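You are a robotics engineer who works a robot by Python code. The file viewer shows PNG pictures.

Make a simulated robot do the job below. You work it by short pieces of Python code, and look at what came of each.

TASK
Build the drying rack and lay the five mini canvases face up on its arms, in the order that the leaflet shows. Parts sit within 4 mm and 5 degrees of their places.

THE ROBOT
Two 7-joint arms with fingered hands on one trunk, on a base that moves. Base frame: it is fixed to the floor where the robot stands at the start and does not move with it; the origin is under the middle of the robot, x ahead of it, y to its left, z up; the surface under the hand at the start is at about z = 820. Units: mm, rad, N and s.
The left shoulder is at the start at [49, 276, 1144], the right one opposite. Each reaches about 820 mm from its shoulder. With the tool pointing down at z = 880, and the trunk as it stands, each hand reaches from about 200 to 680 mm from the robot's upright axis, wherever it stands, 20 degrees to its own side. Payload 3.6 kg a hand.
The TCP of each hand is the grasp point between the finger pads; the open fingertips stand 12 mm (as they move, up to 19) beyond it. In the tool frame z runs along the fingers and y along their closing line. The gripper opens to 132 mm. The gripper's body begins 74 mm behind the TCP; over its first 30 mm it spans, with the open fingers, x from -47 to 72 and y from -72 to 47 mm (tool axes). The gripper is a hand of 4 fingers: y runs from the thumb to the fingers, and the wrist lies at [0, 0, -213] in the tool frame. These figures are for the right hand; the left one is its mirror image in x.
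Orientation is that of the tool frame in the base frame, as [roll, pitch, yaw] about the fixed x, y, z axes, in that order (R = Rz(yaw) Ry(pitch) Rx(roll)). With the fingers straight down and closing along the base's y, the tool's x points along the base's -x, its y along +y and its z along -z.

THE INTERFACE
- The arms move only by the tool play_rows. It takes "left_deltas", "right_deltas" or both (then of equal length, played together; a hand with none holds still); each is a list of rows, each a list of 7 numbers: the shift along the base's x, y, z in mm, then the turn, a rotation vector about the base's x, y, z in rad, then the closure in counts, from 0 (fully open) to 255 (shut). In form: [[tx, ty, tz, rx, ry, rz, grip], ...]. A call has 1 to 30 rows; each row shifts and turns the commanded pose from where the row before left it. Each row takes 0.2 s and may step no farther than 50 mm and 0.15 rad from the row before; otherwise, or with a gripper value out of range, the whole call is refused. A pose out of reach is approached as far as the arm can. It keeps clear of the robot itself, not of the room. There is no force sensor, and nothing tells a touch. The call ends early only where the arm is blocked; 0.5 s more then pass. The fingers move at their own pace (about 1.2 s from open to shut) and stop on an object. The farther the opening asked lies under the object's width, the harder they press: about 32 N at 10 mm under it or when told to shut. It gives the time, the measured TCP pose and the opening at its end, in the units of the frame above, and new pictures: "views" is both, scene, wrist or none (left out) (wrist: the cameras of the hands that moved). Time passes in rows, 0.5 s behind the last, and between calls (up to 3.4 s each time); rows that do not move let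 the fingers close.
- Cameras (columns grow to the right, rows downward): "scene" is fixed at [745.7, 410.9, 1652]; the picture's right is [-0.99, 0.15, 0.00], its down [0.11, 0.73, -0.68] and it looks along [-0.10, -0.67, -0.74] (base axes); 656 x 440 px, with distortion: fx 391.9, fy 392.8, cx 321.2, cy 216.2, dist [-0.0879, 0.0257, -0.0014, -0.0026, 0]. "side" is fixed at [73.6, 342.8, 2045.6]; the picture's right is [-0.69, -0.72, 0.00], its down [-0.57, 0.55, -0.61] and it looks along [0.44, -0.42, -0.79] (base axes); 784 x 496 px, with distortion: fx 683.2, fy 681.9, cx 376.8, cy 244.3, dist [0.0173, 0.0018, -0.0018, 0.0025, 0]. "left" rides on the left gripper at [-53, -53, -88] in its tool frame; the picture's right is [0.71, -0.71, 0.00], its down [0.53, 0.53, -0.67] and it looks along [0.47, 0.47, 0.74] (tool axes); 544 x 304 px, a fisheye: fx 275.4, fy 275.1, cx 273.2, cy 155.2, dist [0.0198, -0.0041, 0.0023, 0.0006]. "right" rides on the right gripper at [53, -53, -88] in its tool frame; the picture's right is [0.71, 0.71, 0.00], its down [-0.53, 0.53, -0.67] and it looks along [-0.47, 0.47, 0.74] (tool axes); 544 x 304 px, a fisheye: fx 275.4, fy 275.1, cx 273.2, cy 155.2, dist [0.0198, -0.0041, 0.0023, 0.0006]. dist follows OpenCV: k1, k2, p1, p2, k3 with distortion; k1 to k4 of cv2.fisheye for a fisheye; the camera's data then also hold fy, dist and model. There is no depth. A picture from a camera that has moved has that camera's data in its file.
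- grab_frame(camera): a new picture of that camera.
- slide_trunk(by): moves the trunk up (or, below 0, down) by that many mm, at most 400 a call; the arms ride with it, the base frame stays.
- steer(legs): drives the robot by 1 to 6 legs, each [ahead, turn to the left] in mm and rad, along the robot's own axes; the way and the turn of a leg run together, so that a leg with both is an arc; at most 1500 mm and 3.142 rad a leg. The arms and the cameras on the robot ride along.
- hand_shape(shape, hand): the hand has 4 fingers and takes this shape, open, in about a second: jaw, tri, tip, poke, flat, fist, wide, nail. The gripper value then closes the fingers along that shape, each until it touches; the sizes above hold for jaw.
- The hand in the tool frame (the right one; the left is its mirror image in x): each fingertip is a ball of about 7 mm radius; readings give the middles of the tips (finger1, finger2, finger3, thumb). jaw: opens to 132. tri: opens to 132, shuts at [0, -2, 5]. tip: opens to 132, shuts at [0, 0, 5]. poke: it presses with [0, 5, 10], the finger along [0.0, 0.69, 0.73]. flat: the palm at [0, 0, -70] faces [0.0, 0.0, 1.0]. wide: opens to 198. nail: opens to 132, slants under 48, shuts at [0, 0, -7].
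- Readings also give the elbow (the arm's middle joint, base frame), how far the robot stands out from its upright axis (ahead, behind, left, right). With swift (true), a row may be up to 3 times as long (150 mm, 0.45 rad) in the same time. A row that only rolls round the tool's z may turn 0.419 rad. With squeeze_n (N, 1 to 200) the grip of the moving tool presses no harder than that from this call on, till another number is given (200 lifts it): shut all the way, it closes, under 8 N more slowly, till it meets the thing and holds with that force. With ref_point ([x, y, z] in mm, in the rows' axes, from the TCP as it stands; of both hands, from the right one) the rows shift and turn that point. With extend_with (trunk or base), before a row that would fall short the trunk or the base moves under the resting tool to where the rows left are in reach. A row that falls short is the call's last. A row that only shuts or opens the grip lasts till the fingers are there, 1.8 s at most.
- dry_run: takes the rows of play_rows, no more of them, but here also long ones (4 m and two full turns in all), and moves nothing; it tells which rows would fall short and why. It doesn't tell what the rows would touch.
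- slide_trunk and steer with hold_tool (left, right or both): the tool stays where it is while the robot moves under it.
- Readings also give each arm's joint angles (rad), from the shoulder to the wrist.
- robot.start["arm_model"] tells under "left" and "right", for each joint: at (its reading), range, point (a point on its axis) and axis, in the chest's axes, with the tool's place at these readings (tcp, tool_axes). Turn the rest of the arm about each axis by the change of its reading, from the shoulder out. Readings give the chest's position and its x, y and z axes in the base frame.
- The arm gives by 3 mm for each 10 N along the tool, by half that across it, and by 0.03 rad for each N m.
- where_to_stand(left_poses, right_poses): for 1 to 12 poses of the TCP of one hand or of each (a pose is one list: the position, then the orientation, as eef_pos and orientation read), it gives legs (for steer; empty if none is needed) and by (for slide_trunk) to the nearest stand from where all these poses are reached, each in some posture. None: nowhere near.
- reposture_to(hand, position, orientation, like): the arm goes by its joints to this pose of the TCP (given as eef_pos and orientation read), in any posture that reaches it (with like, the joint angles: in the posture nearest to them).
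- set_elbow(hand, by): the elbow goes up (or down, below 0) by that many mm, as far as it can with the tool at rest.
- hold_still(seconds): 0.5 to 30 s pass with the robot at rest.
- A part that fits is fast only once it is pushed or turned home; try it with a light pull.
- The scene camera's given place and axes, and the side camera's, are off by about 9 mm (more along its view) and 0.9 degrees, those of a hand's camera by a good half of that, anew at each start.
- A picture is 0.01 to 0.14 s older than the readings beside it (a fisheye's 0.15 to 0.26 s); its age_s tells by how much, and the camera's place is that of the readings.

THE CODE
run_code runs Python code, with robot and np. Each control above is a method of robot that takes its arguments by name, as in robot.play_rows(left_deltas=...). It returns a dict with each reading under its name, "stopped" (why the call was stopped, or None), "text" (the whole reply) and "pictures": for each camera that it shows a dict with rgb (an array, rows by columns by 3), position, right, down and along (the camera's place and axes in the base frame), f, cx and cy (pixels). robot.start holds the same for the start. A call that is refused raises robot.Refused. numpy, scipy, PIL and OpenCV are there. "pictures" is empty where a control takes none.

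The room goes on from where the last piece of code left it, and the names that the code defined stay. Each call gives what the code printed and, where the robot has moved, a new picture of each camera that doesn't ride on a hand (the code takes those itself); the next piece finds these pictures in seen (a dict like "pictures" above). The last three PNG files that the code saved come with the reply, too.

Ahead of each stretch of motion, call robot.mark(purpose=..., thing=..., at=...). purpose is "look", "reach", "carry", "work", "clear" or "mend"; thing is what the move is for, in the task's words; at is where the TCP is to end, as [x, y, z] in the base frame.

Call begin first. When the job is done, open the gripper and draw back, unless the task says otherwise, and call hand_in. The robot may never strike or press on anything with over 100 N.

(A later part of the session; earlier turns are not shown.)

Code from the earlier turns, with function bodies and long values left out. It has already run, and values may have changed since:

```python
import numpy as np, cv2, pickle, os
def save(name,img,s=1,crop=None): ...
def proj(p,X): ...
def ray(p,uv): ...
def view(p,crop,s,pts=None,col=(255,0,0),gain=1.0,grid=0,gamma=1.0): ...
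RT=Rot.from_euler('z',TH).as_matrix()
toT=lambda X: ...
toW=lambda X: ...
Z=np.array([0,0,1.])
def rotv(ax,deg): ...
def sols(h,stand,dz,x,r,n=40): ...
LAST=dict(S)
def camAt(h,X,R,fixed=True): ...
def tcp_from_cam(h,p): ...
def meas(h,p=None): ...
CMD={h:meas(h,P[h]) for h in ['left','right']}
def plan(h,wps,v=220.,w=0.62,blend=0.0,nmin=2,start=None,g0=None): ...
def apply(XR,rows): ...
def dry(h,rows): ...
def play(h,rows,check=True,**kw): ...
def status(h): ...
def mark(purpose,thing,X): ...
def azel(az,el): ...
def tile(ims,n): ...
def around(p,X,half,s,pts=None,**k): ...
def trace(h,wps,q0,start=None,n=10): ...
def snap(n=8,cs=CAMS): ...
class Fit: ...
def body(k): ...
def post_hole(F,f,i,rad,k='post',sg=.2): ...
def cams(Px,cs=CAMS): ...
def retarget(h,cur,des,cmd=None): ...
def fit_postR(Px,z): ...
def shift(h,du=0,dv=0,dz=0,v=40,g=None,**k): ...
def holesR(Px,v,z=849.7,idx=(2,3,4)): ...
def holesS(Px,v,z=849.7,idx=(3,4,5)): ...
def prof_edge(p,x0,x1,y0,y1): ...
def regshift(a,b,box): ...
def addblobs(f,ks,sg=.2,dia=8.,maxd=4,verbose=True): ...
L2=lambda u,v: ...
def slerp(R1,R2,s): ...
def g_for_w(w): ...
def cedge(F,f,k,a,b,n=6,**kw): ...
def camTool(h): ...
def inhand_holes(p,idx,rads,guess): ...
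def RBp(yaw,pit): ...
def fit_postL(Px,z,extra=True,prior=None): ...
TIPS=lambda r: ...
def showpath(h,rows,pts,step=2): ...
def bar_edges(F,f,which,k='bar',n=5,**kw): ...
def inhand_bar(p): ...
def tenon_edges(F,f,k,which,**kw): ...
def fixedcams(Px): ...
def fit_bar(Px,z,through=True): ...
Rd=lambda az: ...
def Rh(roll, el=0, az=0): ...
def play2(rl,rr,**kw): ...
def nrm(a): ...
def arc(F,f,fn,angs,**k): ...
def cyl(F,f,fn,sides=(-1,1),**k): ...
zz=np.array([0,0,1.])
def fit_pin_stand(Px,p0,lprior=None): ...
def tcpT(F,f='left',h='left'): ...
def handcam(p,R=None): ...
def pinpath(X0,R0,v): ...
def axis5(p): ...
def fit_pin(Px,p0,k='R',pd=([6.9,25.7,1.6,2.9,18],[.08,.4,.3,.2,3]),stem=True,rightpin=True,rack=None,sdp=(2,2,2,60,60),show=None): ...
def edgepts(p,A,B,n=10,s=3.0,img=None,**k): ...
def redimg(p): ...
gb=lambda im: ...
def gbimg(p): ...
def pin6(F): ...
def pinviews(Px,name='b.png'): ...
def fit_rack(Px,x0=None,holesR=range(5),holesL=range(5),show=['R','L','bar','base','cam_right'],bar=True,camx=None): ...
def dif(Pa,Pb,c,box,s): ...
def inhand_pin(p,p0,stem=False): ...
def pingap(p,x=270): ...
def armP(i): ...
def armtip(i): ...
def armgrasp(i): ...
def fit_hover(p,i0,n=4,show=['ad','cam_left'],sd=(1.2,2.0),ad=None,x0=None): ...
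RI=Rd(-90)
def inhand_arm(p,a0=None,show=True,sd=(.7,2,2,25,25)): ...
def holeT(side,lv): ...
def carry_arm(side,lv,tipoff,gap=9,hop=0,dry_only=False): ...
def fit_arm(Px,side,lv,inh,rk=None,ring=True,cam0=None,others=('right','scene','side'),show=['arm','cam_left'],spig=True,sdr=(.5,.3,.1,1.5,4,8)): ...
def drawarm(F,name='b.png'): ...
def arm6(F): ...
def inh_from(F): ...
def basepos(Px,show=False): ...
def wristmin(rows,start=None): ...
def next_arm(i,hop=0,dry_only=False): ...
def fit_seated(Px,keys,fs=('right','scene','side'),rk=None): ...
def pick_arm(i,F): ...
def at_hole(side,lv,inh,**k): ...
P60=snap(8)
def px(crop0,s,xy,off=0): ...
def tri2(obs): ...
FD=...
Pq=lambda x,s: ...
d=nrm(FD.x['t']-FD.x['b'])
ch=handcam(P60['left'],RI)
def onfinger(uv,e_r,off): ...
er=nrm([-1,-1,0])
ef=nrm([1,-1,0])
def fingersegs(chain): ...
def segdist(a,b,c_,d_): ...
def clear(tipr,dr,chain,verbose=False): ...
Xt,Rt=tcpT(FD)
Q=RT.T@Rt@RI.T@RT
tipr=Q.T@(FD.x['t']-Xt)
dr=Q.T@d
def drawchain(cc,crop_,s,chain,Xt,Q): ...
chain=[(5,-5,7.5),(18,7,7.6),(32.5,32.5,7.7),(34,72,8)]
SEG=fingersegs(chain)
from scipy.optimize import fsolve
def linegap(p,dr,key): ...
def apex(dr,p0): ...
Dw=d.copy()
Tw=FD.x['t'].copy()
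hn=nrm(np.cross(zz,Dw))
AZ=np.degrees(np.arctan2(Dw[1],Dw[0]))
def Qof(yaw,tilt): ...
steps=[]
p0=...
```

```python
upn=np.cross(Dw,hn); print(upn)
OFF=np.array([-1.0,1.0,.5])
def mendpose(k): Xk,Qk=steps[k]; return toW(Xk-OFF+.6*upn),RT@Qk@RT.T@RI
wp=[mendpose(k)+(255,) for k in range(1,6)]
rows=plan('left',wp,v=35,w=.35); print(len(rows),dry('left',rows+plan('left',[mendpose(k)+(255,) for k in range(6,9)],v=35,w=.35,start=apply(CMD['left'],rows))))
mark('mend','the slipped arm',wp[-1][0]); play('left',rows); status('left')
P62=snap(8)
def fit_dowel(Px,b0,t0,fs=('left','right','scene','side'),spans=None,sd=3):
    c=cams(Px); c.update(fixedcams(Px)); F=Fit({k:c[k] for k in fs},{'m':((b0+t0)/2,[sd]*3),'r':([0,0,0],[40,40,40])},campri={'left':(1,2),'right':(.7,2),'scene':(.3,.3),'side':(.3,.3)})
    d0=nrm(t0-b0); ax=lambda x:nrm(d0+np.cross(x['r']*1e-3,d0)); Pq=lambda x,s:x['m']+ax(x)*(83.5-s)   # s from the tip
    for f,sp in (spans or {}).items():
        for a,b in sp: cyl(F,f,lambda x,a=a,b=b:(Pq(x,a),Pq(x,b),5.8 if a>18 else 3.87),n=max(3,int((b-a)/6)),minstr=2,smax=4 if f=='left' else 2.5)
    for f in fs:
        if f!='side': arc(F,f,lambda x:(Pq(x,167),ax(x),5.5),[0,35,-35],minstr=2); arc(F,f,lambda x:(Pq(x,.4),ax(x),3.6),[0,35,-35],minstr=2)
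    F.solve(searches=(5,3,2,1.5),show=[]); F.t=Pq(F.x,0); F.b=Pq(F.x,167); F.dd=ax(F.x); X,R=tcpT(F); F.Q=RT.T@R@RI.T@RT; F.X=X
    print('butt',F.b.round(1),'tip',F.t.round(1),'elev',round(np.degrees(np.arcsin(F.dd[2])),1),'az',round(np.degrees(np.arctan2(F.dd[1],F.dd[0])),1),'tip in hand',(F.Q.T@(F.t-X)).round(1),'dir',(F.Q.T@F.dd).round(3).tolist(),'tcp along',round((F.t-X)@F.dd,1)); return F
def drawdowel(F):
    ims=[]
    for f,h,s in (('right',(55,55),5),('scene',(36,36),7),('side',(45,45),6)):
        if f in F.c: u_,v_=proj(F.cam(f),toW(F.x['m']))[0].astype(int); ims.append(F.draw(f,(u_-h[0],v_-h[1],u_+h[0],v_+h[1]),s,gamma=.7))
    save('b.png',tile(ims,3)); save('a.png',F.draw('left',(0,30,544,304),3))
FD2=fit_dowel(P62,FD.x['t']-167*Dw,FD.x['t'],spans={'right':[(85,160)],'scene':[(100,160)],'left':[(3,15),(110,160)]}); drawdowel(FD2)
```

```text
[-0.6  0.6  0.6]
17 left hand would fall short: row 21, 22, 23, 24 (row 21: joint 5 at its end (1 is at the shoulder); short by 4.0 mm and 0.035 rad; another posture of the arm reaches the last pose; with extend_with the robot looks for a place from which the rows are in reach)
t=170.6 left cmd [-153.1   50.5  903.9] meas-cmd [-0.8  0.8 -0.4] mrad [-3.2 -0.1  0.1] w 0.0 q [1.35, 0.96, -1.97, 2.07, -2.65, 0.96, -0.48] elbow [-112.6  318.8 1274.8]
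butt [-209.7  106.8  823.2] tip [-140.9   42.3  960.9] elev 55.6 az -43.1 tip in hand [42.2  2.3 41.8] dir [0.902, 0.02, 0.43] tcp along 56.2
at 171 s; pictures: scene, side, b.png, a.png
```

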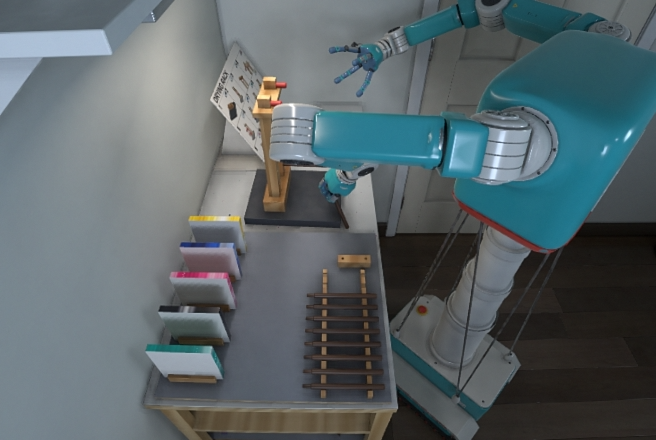

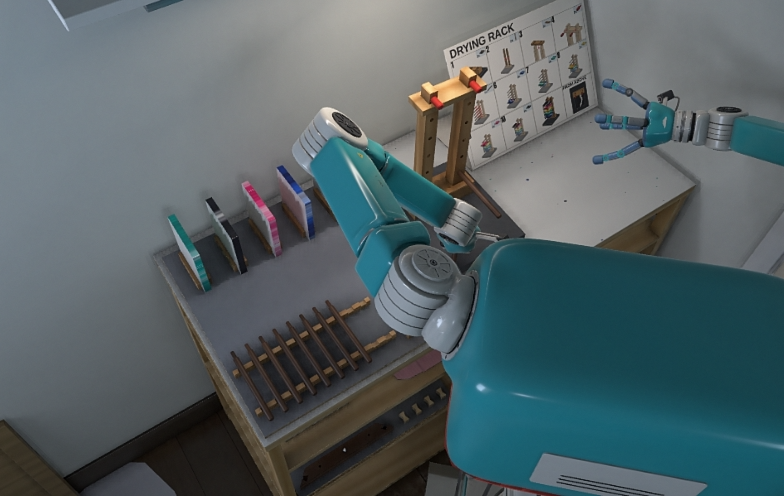

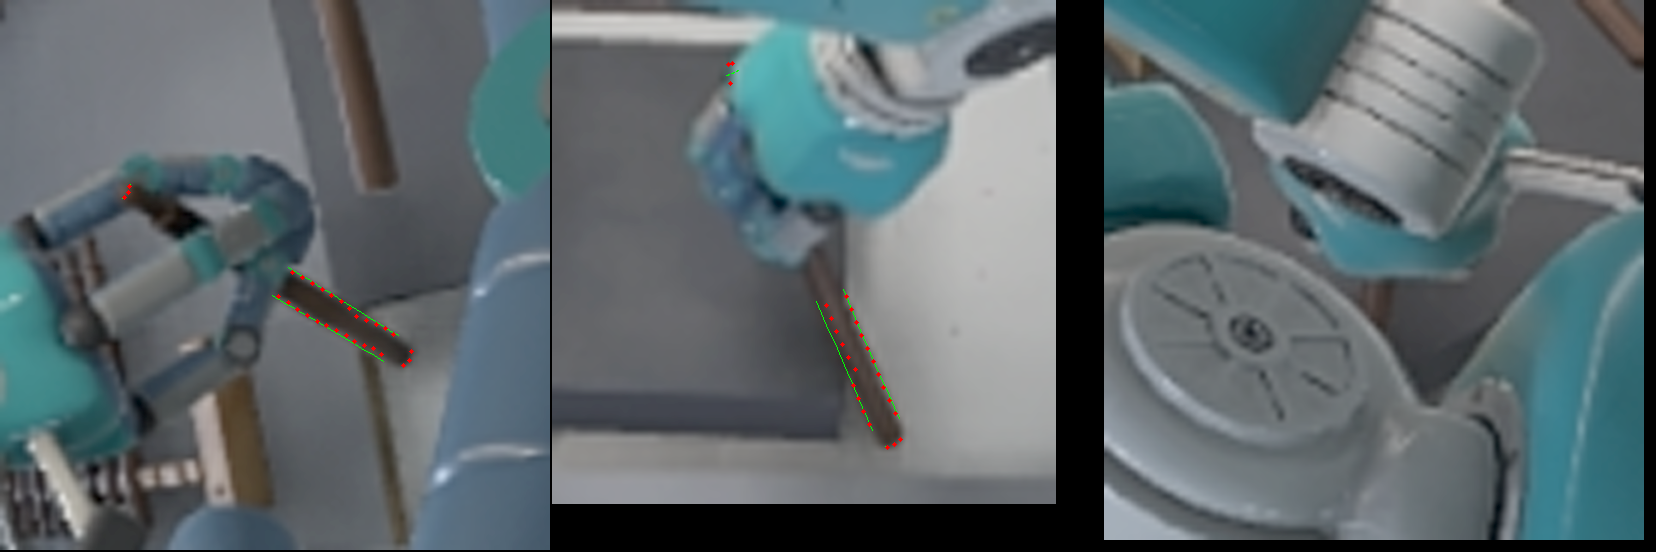

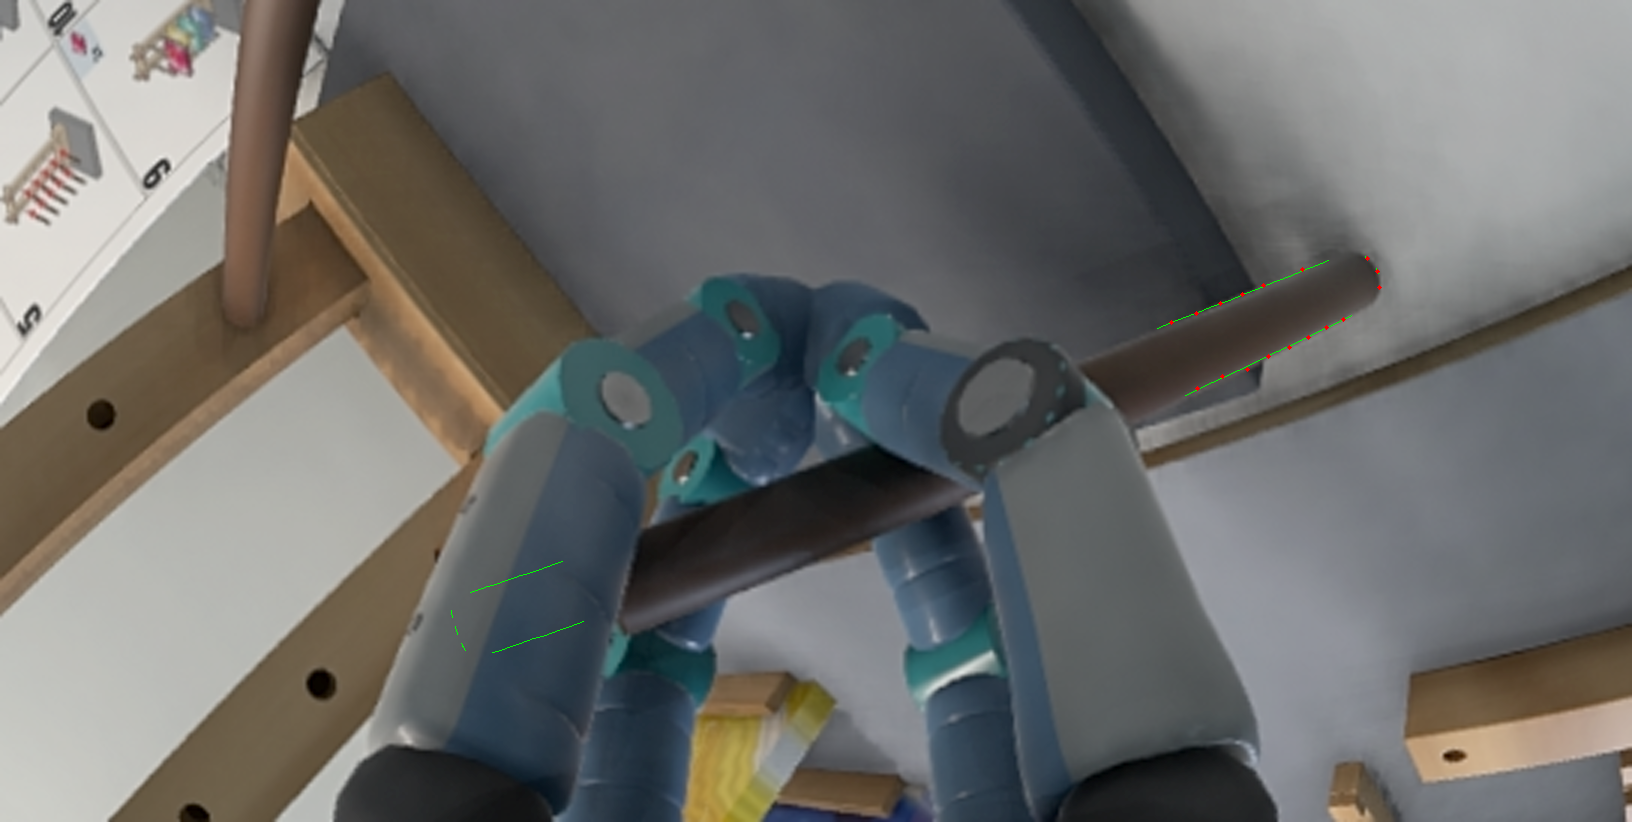

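```python
Dw=FD2.dd.copy(); Tw=FD2.t.copy(); hn=nrm(np.cross(zz,Dw)); upn=np.cross(Dw,hn); AZ=np.degrees(np.arctan2(Dw[1],Dw[0])); EL=np.degrees(np.arcsin(Dw[2]))
p0=np.array([-14.3,0,11.8]); drk=FD2.Q.T@Dw; pa,_=apex(drk,p0); w=FD2.Q.T@(Tw-FD2.X)-pa; print('offset of the arm from the model apex',(w-drk*(w@drk)).round(1),'s',w@drk)
steps=[]
for yaw,tilt,s in ((AZ,36,73),(AZ,45,83),(AZ,53,91),(AZ,EL,99)):
    Qk=Qof(yaw,tilt); drk=Qk.T@Dw; p0,res=apex(drk,p0); Xk=Tw-Dw*s-Qk@p0-2.2*upn; steps.append((Xk,Qk)); print(tilt,Xk.round(1),'tcp along',round((Tw-Xk)@Dw,1))
OFF=FD2.X-toT(CMD['left'][0]); print(OFF)
def mendpose(k): Xk,Qk=steps[k]; return toW(Xk-OFF),RT@Qk@RT.T@RI
X,R=mendpose(3); seenq=[]
for m,q,el in sorted(sols('left',(-644.3,174.7,-42.05),154,toT(X),R,n=50),key=lambda a:-a[2][2]):
    if q[5]<0 or any(np.linalg.norm(el-e)<25 for e in seenq): continue
    seenq.append(el); print('   ',round(m,2),np.round(q,2).tolist(),el.round())
rows=plan('left',[mendpose(k)+(255,) for k in range(4)],v=35,w=.35); print(robot.dry_run(left_deltas=rows)['text'])
```

```text
offset of the arm from the model apex [-1.2  1.   2.5] s 64.18727808470942
36 [-156.4   56.8  897.9] tcp along 64.1
45 [-161.    61.1  891.3] tcp along 73.0
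53 [-164.9   64.8  886. ] tcp along 80.4
55.583317472655395 [-168.5   68.1  879.8] tcp along 88.3
[-0.4  1.2 -0.3]
    0.07 [0.39, 0.89, -1.18, 2.08, 2.79, 1.17, -0.81] [-203.  449. 1081.]
    0.04 [-0.07, 0.49, -0.57, 2.06, 2.82, 0.95, -1.51] [-351.  471.  995.]
    0.01 [-0.13, 0.38, -0.47, 2.06, 2.85, 0.91, -1.67] [-386.  462.  984.]
left hand would fall short: row 4, 5, 6, 7, 8 (row 4: joint 5 at its end (1 is at the shoulder); short by 4.0 mm and 0.052 rad; another posture of the arm reaches the last pose; with extend_with the robot looks for a place from which the rows are in reach)
left fingertips at the last pose, as now bent (base frame): [[589.0, -372.0, 880.0], [594.0, -368.0, 880.0], [592.0, -365.0, 874.0], [587.0, -369.0, 874.0]]
at 171 s; pictures: scene, side
```

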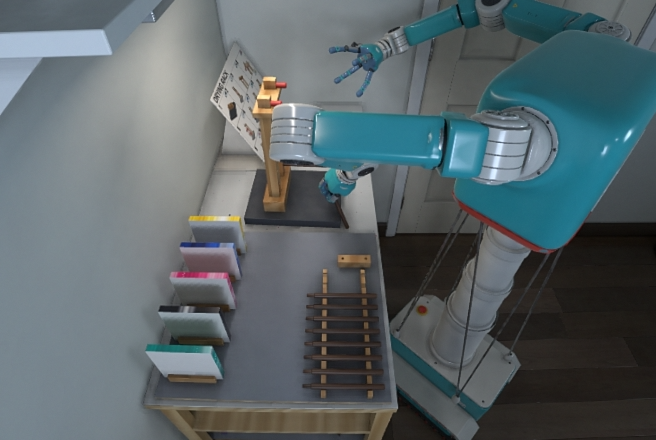

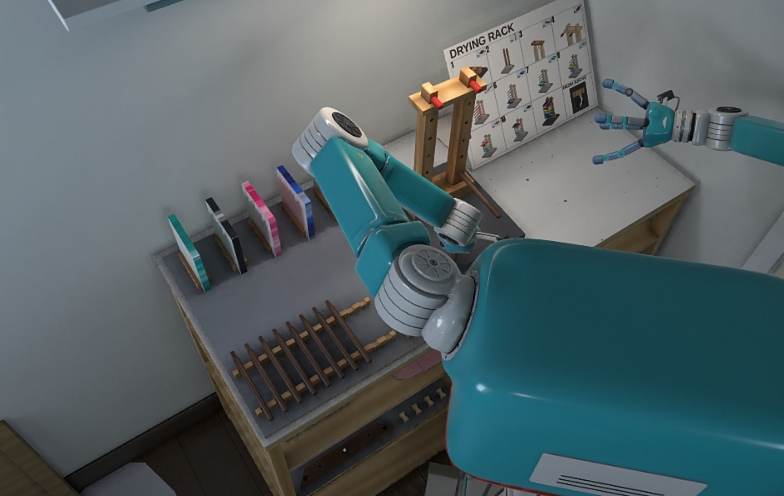

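```python
def mendsteps(spec):
    out=[]; p0=np.array([-14.3,0,11.8])
    for tilt,s,roll in spec:
        Qk=rotv(Dw,roll)@Qof(AZ,tilt); drk=Qk.T@Dw; p0,res=apex(drk,p0); e2=nrm(zz-drk*drk[2]); Xk=Tw-Dw*s-Qk@(p0+2.2*e2); out.append((toW(Xk-OFF),RT@Qk@RT.T@RI,255))
    return out
for roll in (-25,-18,-10,0,10,18):
  for tmax in (EL,48):
    wp=mendsteps([(35,73,roll*.45),(42,83,roll*.8),(tmax-3,91,roll),(tmax,99,roll)])
    rows=plan('left',wp,v=35,w=.35); print(roll,round(tmax),dry('left',rows)[:130], 'cam',toT(camAt('left',*wp[-1][:2])['position']).round())
```

```text
-25 56 every row is in reach cam [-267.  103.  945.]
-25 48 every row is in reach cam [-262.   97.  953.]
-18 56 every row is in reach cam [-272.   91.  942.]
-18 48 every row is in reach cam [-266.   85.  950.]
-10 56 left hand would fall short: row 4, 5, 6, 7, 8 (row 4: joint 5 at its end (1 is at the shoulder); short by 4.0 mm and 0.052 rad; an cam [-275.   76.  937.]
-10 48 left hand would fall short: row 4, 5, 6, 7 (row 4: joint 5 at its end (1 is at the shoulder); short by 4.0 mm and 0.052 rad; anoth cam [-270.   71.  945.]
0 56 left hand would fall short: row 4, 5, 6, 7, 8 (row 4: joint 5 at its end (1 is at the shoulder); short by 7.0 mm and 0.087 rad; an cam [-277.   59.  930.]
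0 48 left hand would fall short: row 3, 4, 5, 6 (row 3: joint 5 at its end (1 is at the shoulder); short by 3.0 mm and 0.035 rad; anoth cam [-271.   53.  938.]
10 56 every row is in reach cam [-276.   42.  921.]
10 48 every row is in reach cam [-270.   37.  929.]
18 56 every row is in reach cam [-273.   29.  913.]
18 48 every row is in reach cam [-267.   24.  922.]
at 171 s; pictures: scene, side
```

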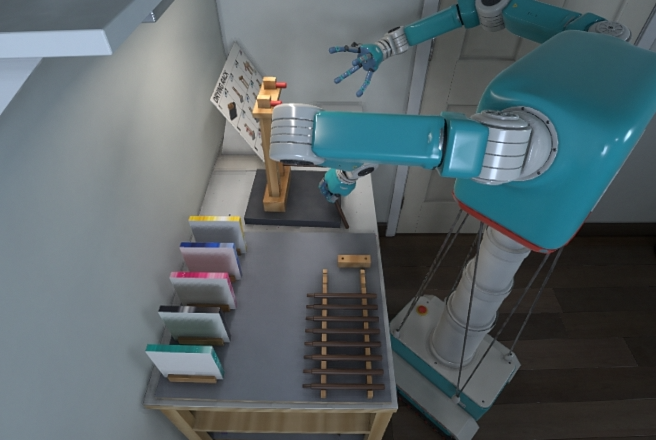

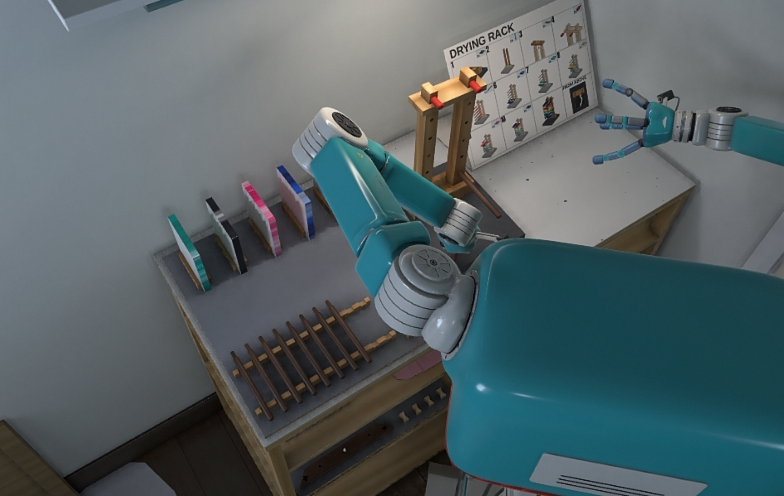

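```python
wp=mendsteps([(35,73,-10),(42,83,-17),(52,92,-21),(EL,101,-21)])
trace('left',[(str(i),w[0],w[1]) for i,w in enumerate(wp)],LAST['left_joint angles'])
rows=plan('left',wp,v=35,w=.35); print(len(rows),dry('left',rows))
play('left',rows); status('left')
P63=snap(8)
FD3=fit_dowel(P63,FD2.b,FD2.t,fs=('left','right','scene'),spans={'right':[(3,15),(21,50),(120,160)],'scene':[(130,160)],'left':[(3,15),(21,28),(82,98),(150,163)]}); drawdowel(FD3)
```

```text
0        [1.08, 1.07, -1.74, 2.09, -2.84, 0.87, -0.63] err 1.0 0.01 minmargin 0.02 elbow [-114.7  375.7 1232. ]
1        [0.32, 0.97, -0.9, 2.07, -2.84, 0.83, -1.32] err 0.2 0.0 minmargin 0.02 elbow [-196.3  475.6 1102. ]
2        [-0.03, 0.73, -0.54, 2.03, -2.84, 0.64, -1.75] err 0.0 0.0 minmargin 0.02 elbow [-291.5  504.7 1035. ]
3        [-0.13, 0.63, -0.46, 2.0, -2.84, 0.56, -1.89] err 0.0 0.0 minmargin 0.02 elbow [-328.7  506.7 1018. ]
11 every row is in reach
t=173.2 left cmd [-173.1   64.5  879. ] meas-cmd [-0.4  1.  -1. ] mrad [-1.4  0.1 -2.1] w 0.0 q [-0.13, 0.64, -0.47, 2.01, -2.84, 0.56, -1.88] elbow [-329.4  509.6 1018.3]
butt [-211.6  109.4  824.3] tip [-140.7   41.7  959.5] elev 54.1 az -43.7 tip in hand [90.8 -1.  14.4] dir [1.0, 0.005, -0.026] tcp along 90.4
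at 173 s; pictures: scene, side, b.png, a.png
```

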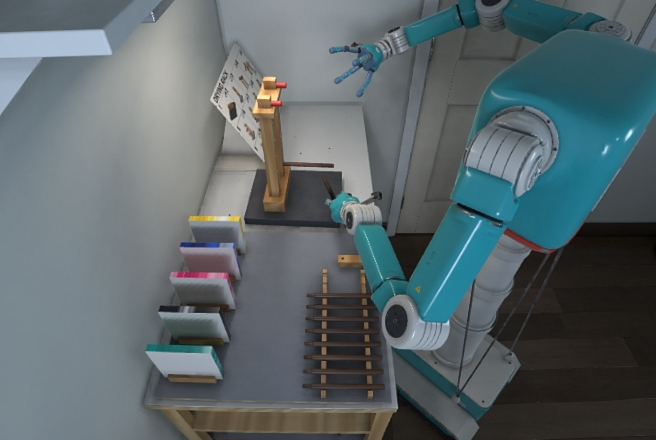

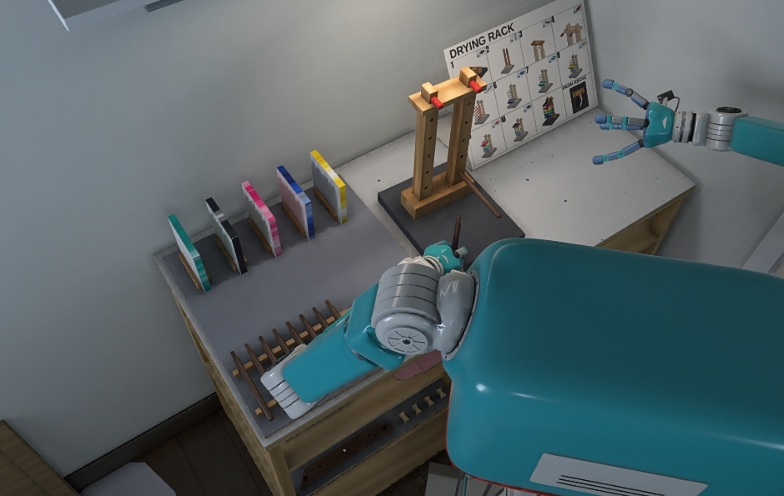

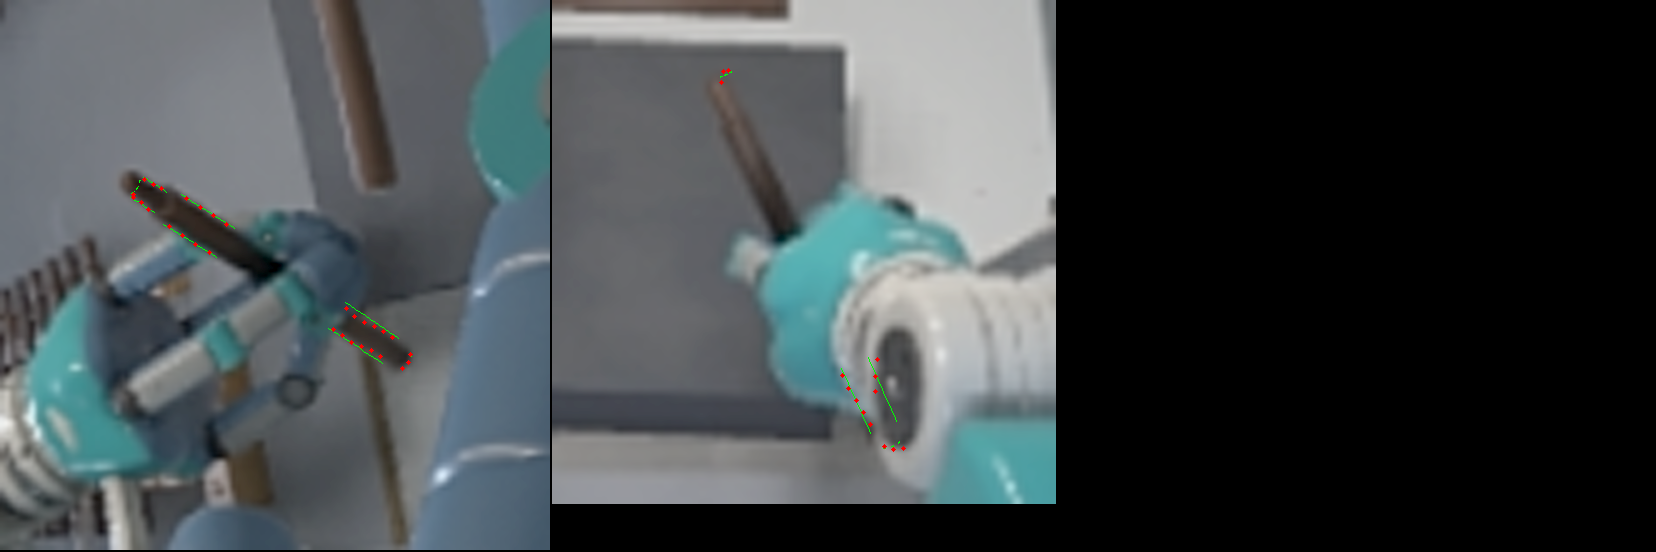

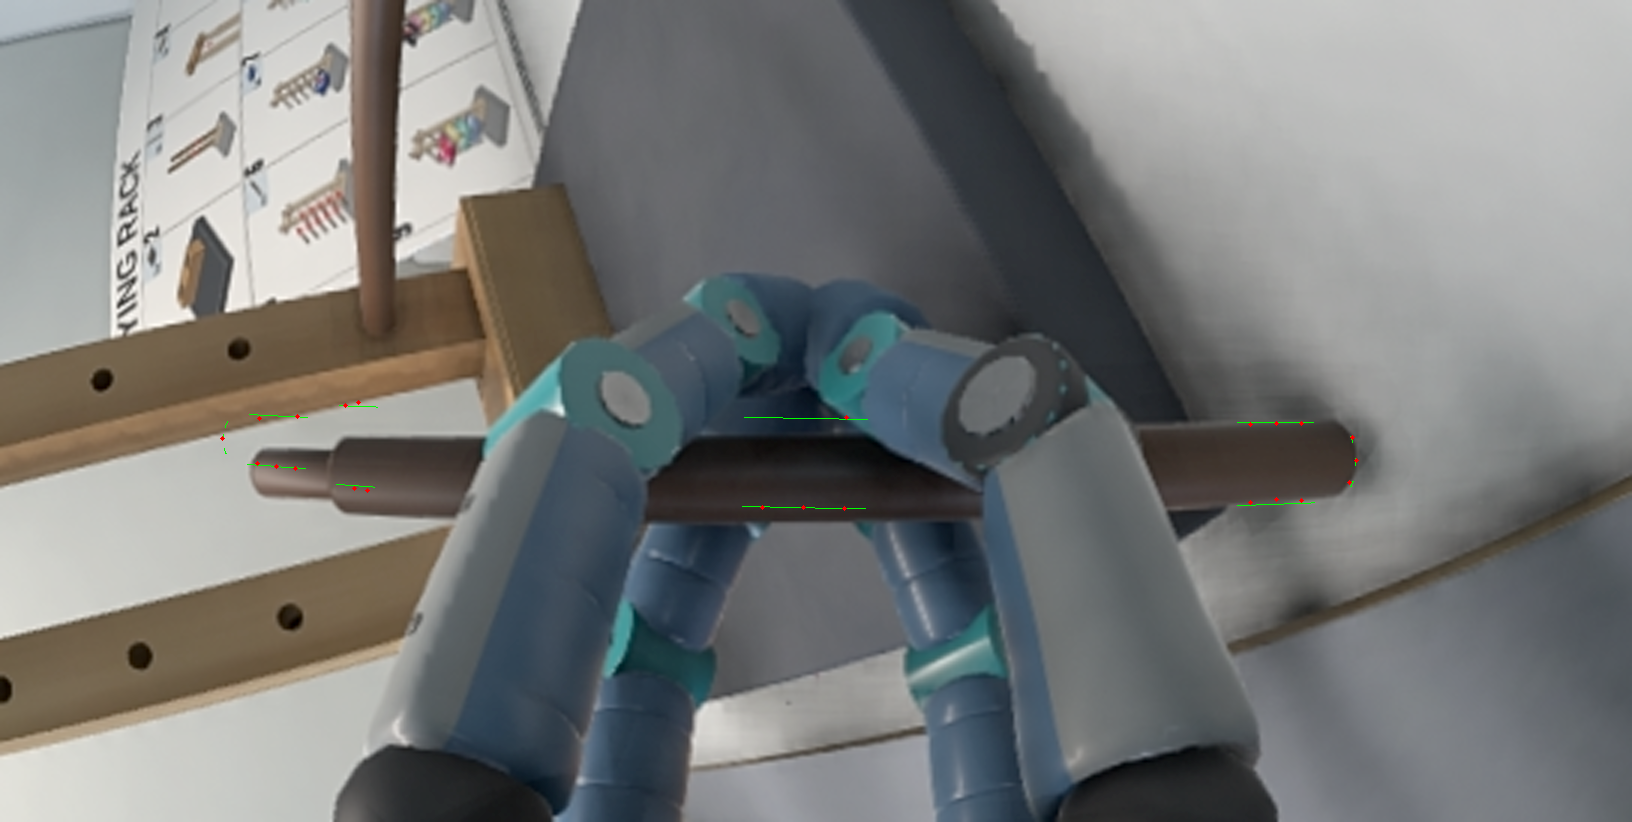

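```python
def caged(p,a0=(88,0,19,0,0),show=True):
    c=handcam(p,RI); G=Fit({'left':c},{'arm':(a0,[5,1.0,5,12,80])},campri={'left':(.001,.001)})
    Pq=lambda x,s:x['arm'][:3]-axis5(x['arm'])*s; ax=lambda x:axis5(x['arm']); s0=a0[0]
    cyl(G,'left',lambda x:(Pq(x,3),Pq(x,15),3.87),n=4,minstr=2); cyl(G,'left',lambda x:(Pq(x,21),Pq(x,34),5.83),n=4,minstr=2)
    cyl(G,'left',lambda x:(Pq(x,s0-8),Pq(x,s0+8),5.83),n=5,minstr=2); cyl(G,'left',lambda x:(Pq(x,145),Pq(x,163),5.83),n=4,minstr=2)
    arc(G,'left',lambda x:(Pq(x,.4),ax(x),3.7),[-30,0,30],sg=.4); arc(G,'left',lambda x:(Pq(x,166.7),ax(x),5.6),[-30,0,30],sg=.4)
    G.solve(searches=(6,4,2,1.5),show=['arm'] if show else []); a=G.x['arm']; print('balance point in hand',(a[:3]-88.3*axis5(a)).round(1)); return G
G=caged(P63['left'],(86,0,20.5,0,30)); save('a.png',G.draw('left',(40,80,500,230),4))
X0,R0=CMD['left']; Q0=RT.T@R0@RI.T@RT; x0=toT(X0); com=G.x['arm'][:3]-88.3*axis5(G.x['arm'])
piv_h=G.x['arm'][:3]-137*axis5(G.x['arm']); piv=x0+Q0@piv_h; print('pivot',piv)
def lev(el,roll,lift):
    dd=azel(AZ,el); Qk=rotv(dd,roll)@Qof(AZ,el); return toW(piv+lift-Qk@piv_h),RT@Qk@RT.T@RI,255
wpl=[lev(47,-19,np.array([0,0,1.])),lev(38,-13,np.array([0,0,3.])),lev(26,-6,np.array([0,0,10.])),lev(13,-2,np.array([0,0,24.])),lev(0,0,np.array([0,0,40.]))]
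for w in wpl: print(toT(w[0]))
trace('left',[(str(i),w[0],w[1]) for i,w in enumerate(wpl)],LAST['left_joint angles'])
rows=plan('left',wpl,v=50,w=.35); print(len(rows),dry('left',rows))
print('canvases/arms shift',regshift(P60['scene'],P63['scene'],(140,205,250,390)),regshift(P60['scene'],P63['scene'],(300,350,380,400)))
```

```text
arm [84.53, 2.11, 18.4, -11.28, 33.08] sd [0.53, 0.52, 0.44, 6.16, 5.44]
balance point in hand [-3.7  3.1 15.5]
pivot [-195.9   97.4  842.3]
[-169.    61.2  873.5]
[-164.7   58.9  867.6]
[-160.8   57.5  863.3]
[-159.3   57.4  864.7]
[-160.2   58.9  868.5]
0        [-0.05, 0.65, -0.47, 2.01, -2.77, 0.77, -1.84] err 0.0 0.0 minmargin 0.03 elbow [-307.4  490.9 1020.6]
1        [0.05, 0.6, -0.48, 2.01, -2.79, 1.04, -1.77] err 0.0 0.0 minmargin 0.07 elbow [-294.6  461.8 1014.7]
2        [0.19, 0.55, -0.51, 1.94, -2.75, 1.36, -1.71] err 0.0 0.0 minmargin 0.08 elbow [-270.5  418.4 1015.7]
3        [0.34, 0.51, -0.52, 1.82, -2.62, 1.61, -1.7] err 0.0 0.0 minmargin 0.13 elbow [-246.9  375.3 1025.3]
4        [0.47, 0.47, -0.51, 1.66, -2.49, 1.8, -1.73] err 0.0 0.0 minmargin 0.21 elbow [-230.8  336.3 1038.1]
17 every row is in reach
canvases/arms shift [-0.1 -0.   1. ] [-0. -0.  1.]
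at 173 s; pictures: scene, side, a.png
```

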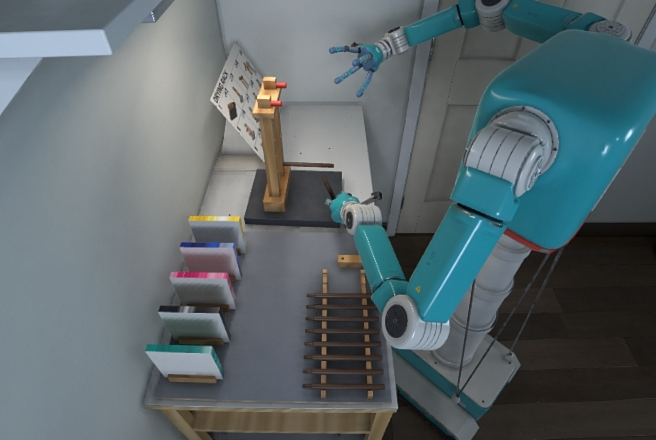

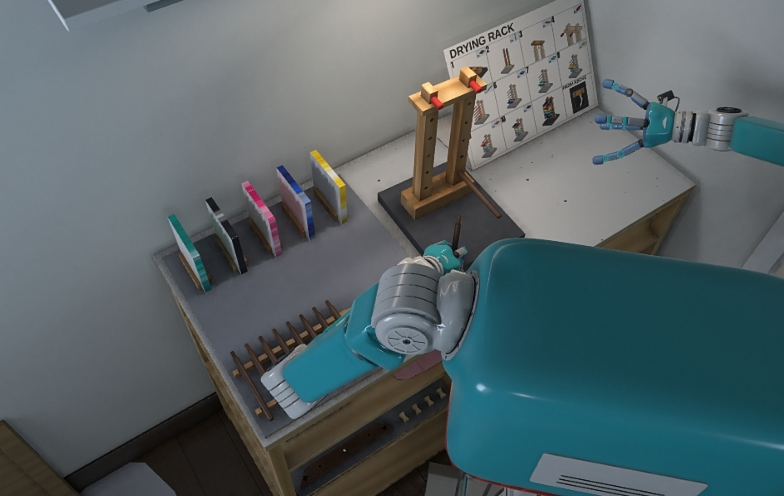

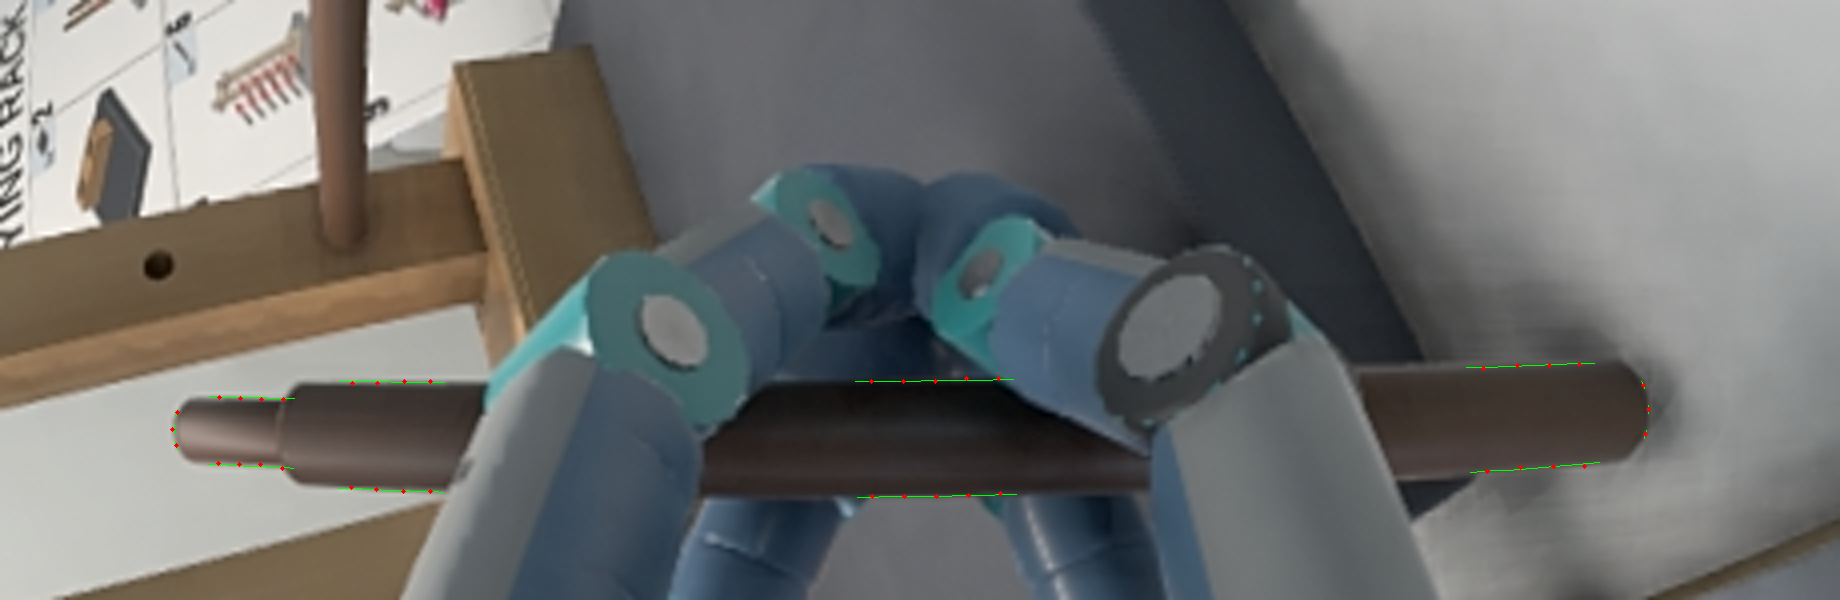

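```python
ax_h=axis5(G.x['arm']); x1=x0-6*(Q0@ax_h); piv_h2=piv_h+6*ax_h
def lev(el,roll,lift):
    dd=azel(AZ,el); Qk=rotv(dd,roll)@Qof(AZ,el); return toW(piv+lift-Qk@piv_h2),RT@Qk@RT.T@RI,255
wpl=[(toW(x1),R0,255,15),lev(47,-19,np.array([0,0,1.])),lev(38,-13,np.array([0,0,4.])),lev(26,-6,np.array([0,0,13.])),lev(13,-2,np.array([0,0,27.])),lev(0,0,np.array([0,0,42.]))]
for w in wpl: print(toT(w[0]))
rows=plan('left',wpl,v=50,w=.35); t=dry('left',rows); print(len(rows),t)
assert min(toT(w[0])[2] for w in wpl)>863
mark('mend','the slipped arm',wpl[-1][0]); play('left',rows); status('left')
P64=snap(6); G=caged(P64['left'],(89,0,16,0,0)); save('a.png',G.draw('left',(0,30,544,304),3))
```

```text
[-175.4   66.7  873.9]
[-171.8   63.9  869. ]
[-168.    62.1  864.7]
[-164.6   61.1  863.4]
[-163.5   61.4  866.2]
[-164.5   63.1  870.3]
19 every row is in reach
t=177.2 left cmd [-164.5   63.1  870.3] meas-cmd [-1.6  0.9 -1. ] mrad [ 3.5 -0.9 -3. ] w 0.0 q [0.51, 0.56, -0.62, 1.7, -2.38, 1.75, -1.62] elbow [-211.4  349.6 1056.1]
  arm [92.62, 0.77, 14.57, -11.73, 5.58] sd [0.94, 0.74, 0.72, 8.92, 8.77]
balance point in hand [ 4.3  1.8 14.1]
at 177 s; pictures: scene, side, a.png
```

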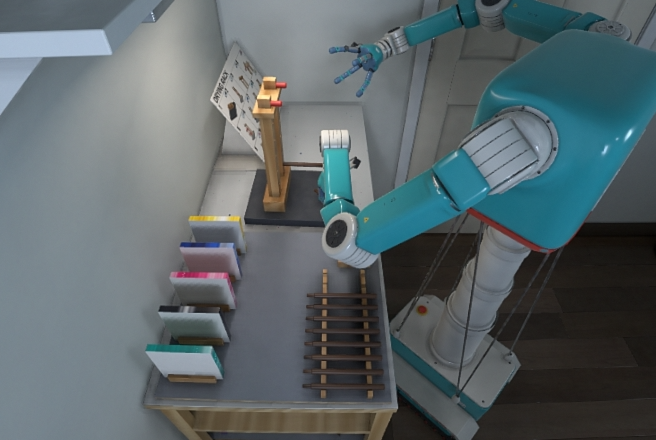

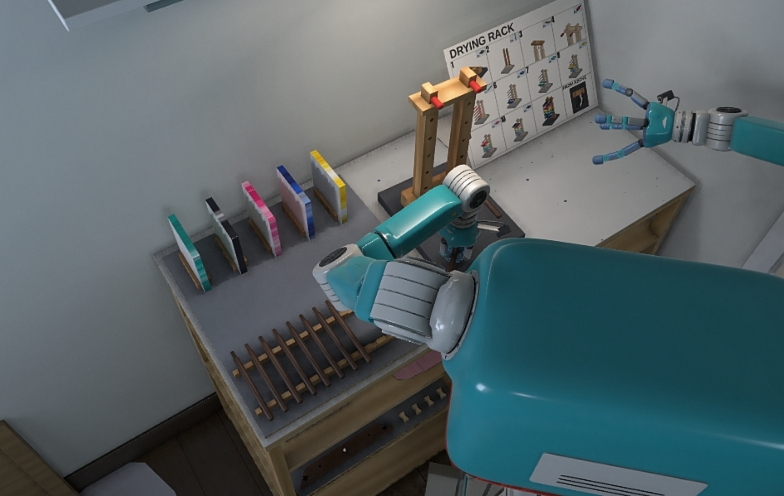

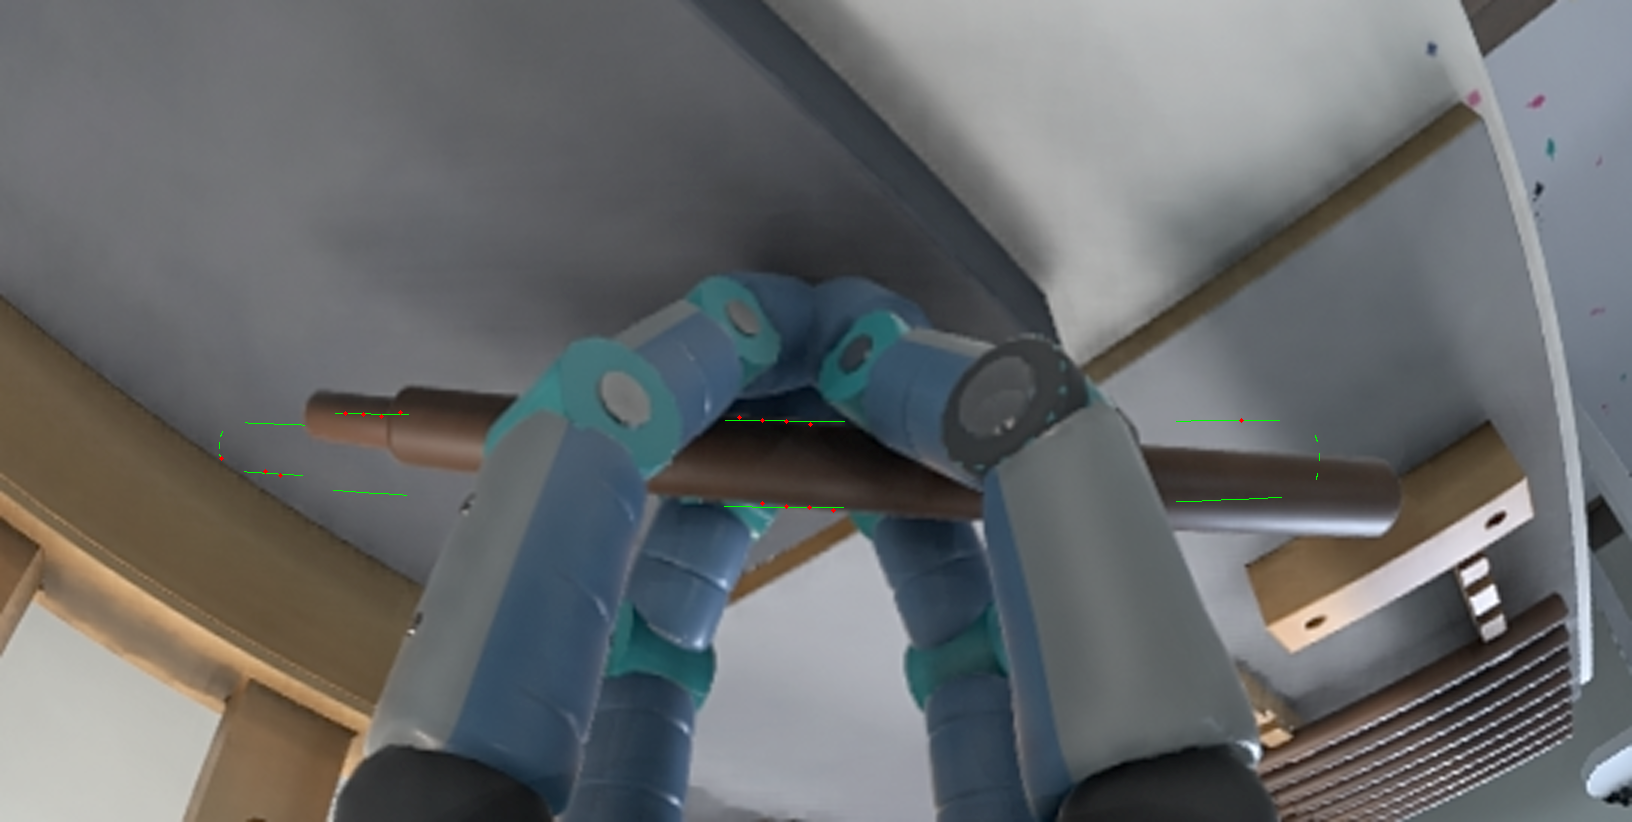

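```python
Xm,Rm=meas('left'); Qm=RT.T@Rm@RI.T@RT; xm=toT(Xm)
c=cams(P64)
save('b.png',around(c['right'],Xm+Z*12,(60,60),8,gamma=.7))
def caged2(Px,a0,sdy=100):
    c=cams(Px,['left','right']); X,R=tcp_from_cam('left',Px['left']); Q=RT.T@R@RI.T@RT; xt=toT(X)
    G=Fit(c,{'arm':(a0,[5,5,6,sdy,100]),'L':([167.],[.8])},campri={'left':(.001,.001),'right':(1.2,2)})
    Pq=lambda x,s:xt+Q@(x['arm'][:3]-axis5(x['arm'])*s); ax=lambda x:Q@axis5(x['arm']); s0=a0[0]
    cyl(G,'left',lambda x:(Pq(x,3),Pq(x,15),3.87),n=4,minstr=2); cyl(G,'left',lambda x:(Pq(x,21),Pq(x,32),5.83),n=4,minstr=2)
    cyl(G,'left',lambda x:(Pq(x,s0-8),Pq(x,s0+8),5.83),n=5,minstr=2); cyl(G,'left',lambda x:(Pq(x,135),Pq(x,160),5.83),n=5,minstr=2)
    arc(G,'left',lambda x:(Pq(x,.4),ax(x),3.7),[-30,0,30],sg=.4); arc(G,'left',lambda x:(Pq(x,x['L'][0]-.3),ax(x),5.6),[-30,0,30],sg=.4)
    cyl(G,'right',lambda x:(Pq(x,21),Pq(x,50),5.83),n=5,minstr=2,smax=2.5); cyl(G,'right',lambda x:(Pq(x,125),Pq(x,160),5.83),n=5,minstr=2,smax=2.5)
    G.solve(searches=(7,5,3,2,1.5),show=['arm','L']); a=G.x['arm']; print('balance point in hand',(a[:3]-88.3*axis5(a)).round(1)); return G
G=caged2(P64,(77,0,4,0,-130)); save('a.png',G.draw('left',(40,80,500,230),4))
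u_,v_=proj(G.cam('right'),Xm+Z*12)[0].astype(int); save('b.png',G.draw('right',(u_-60,v_-60,u_+60,v_+60),8,gamma=.7))
```

```text
arm [77.59, -0.42, 8.0, -40.22, -69.06] sd [0.76, 0.78, 0.8, 9.29, 8.57]
  L [167.74] sd [0.64]
balance point in hand [-10.4   3.1  14.1]
at 177 s; pictures: a.png, b.png
```

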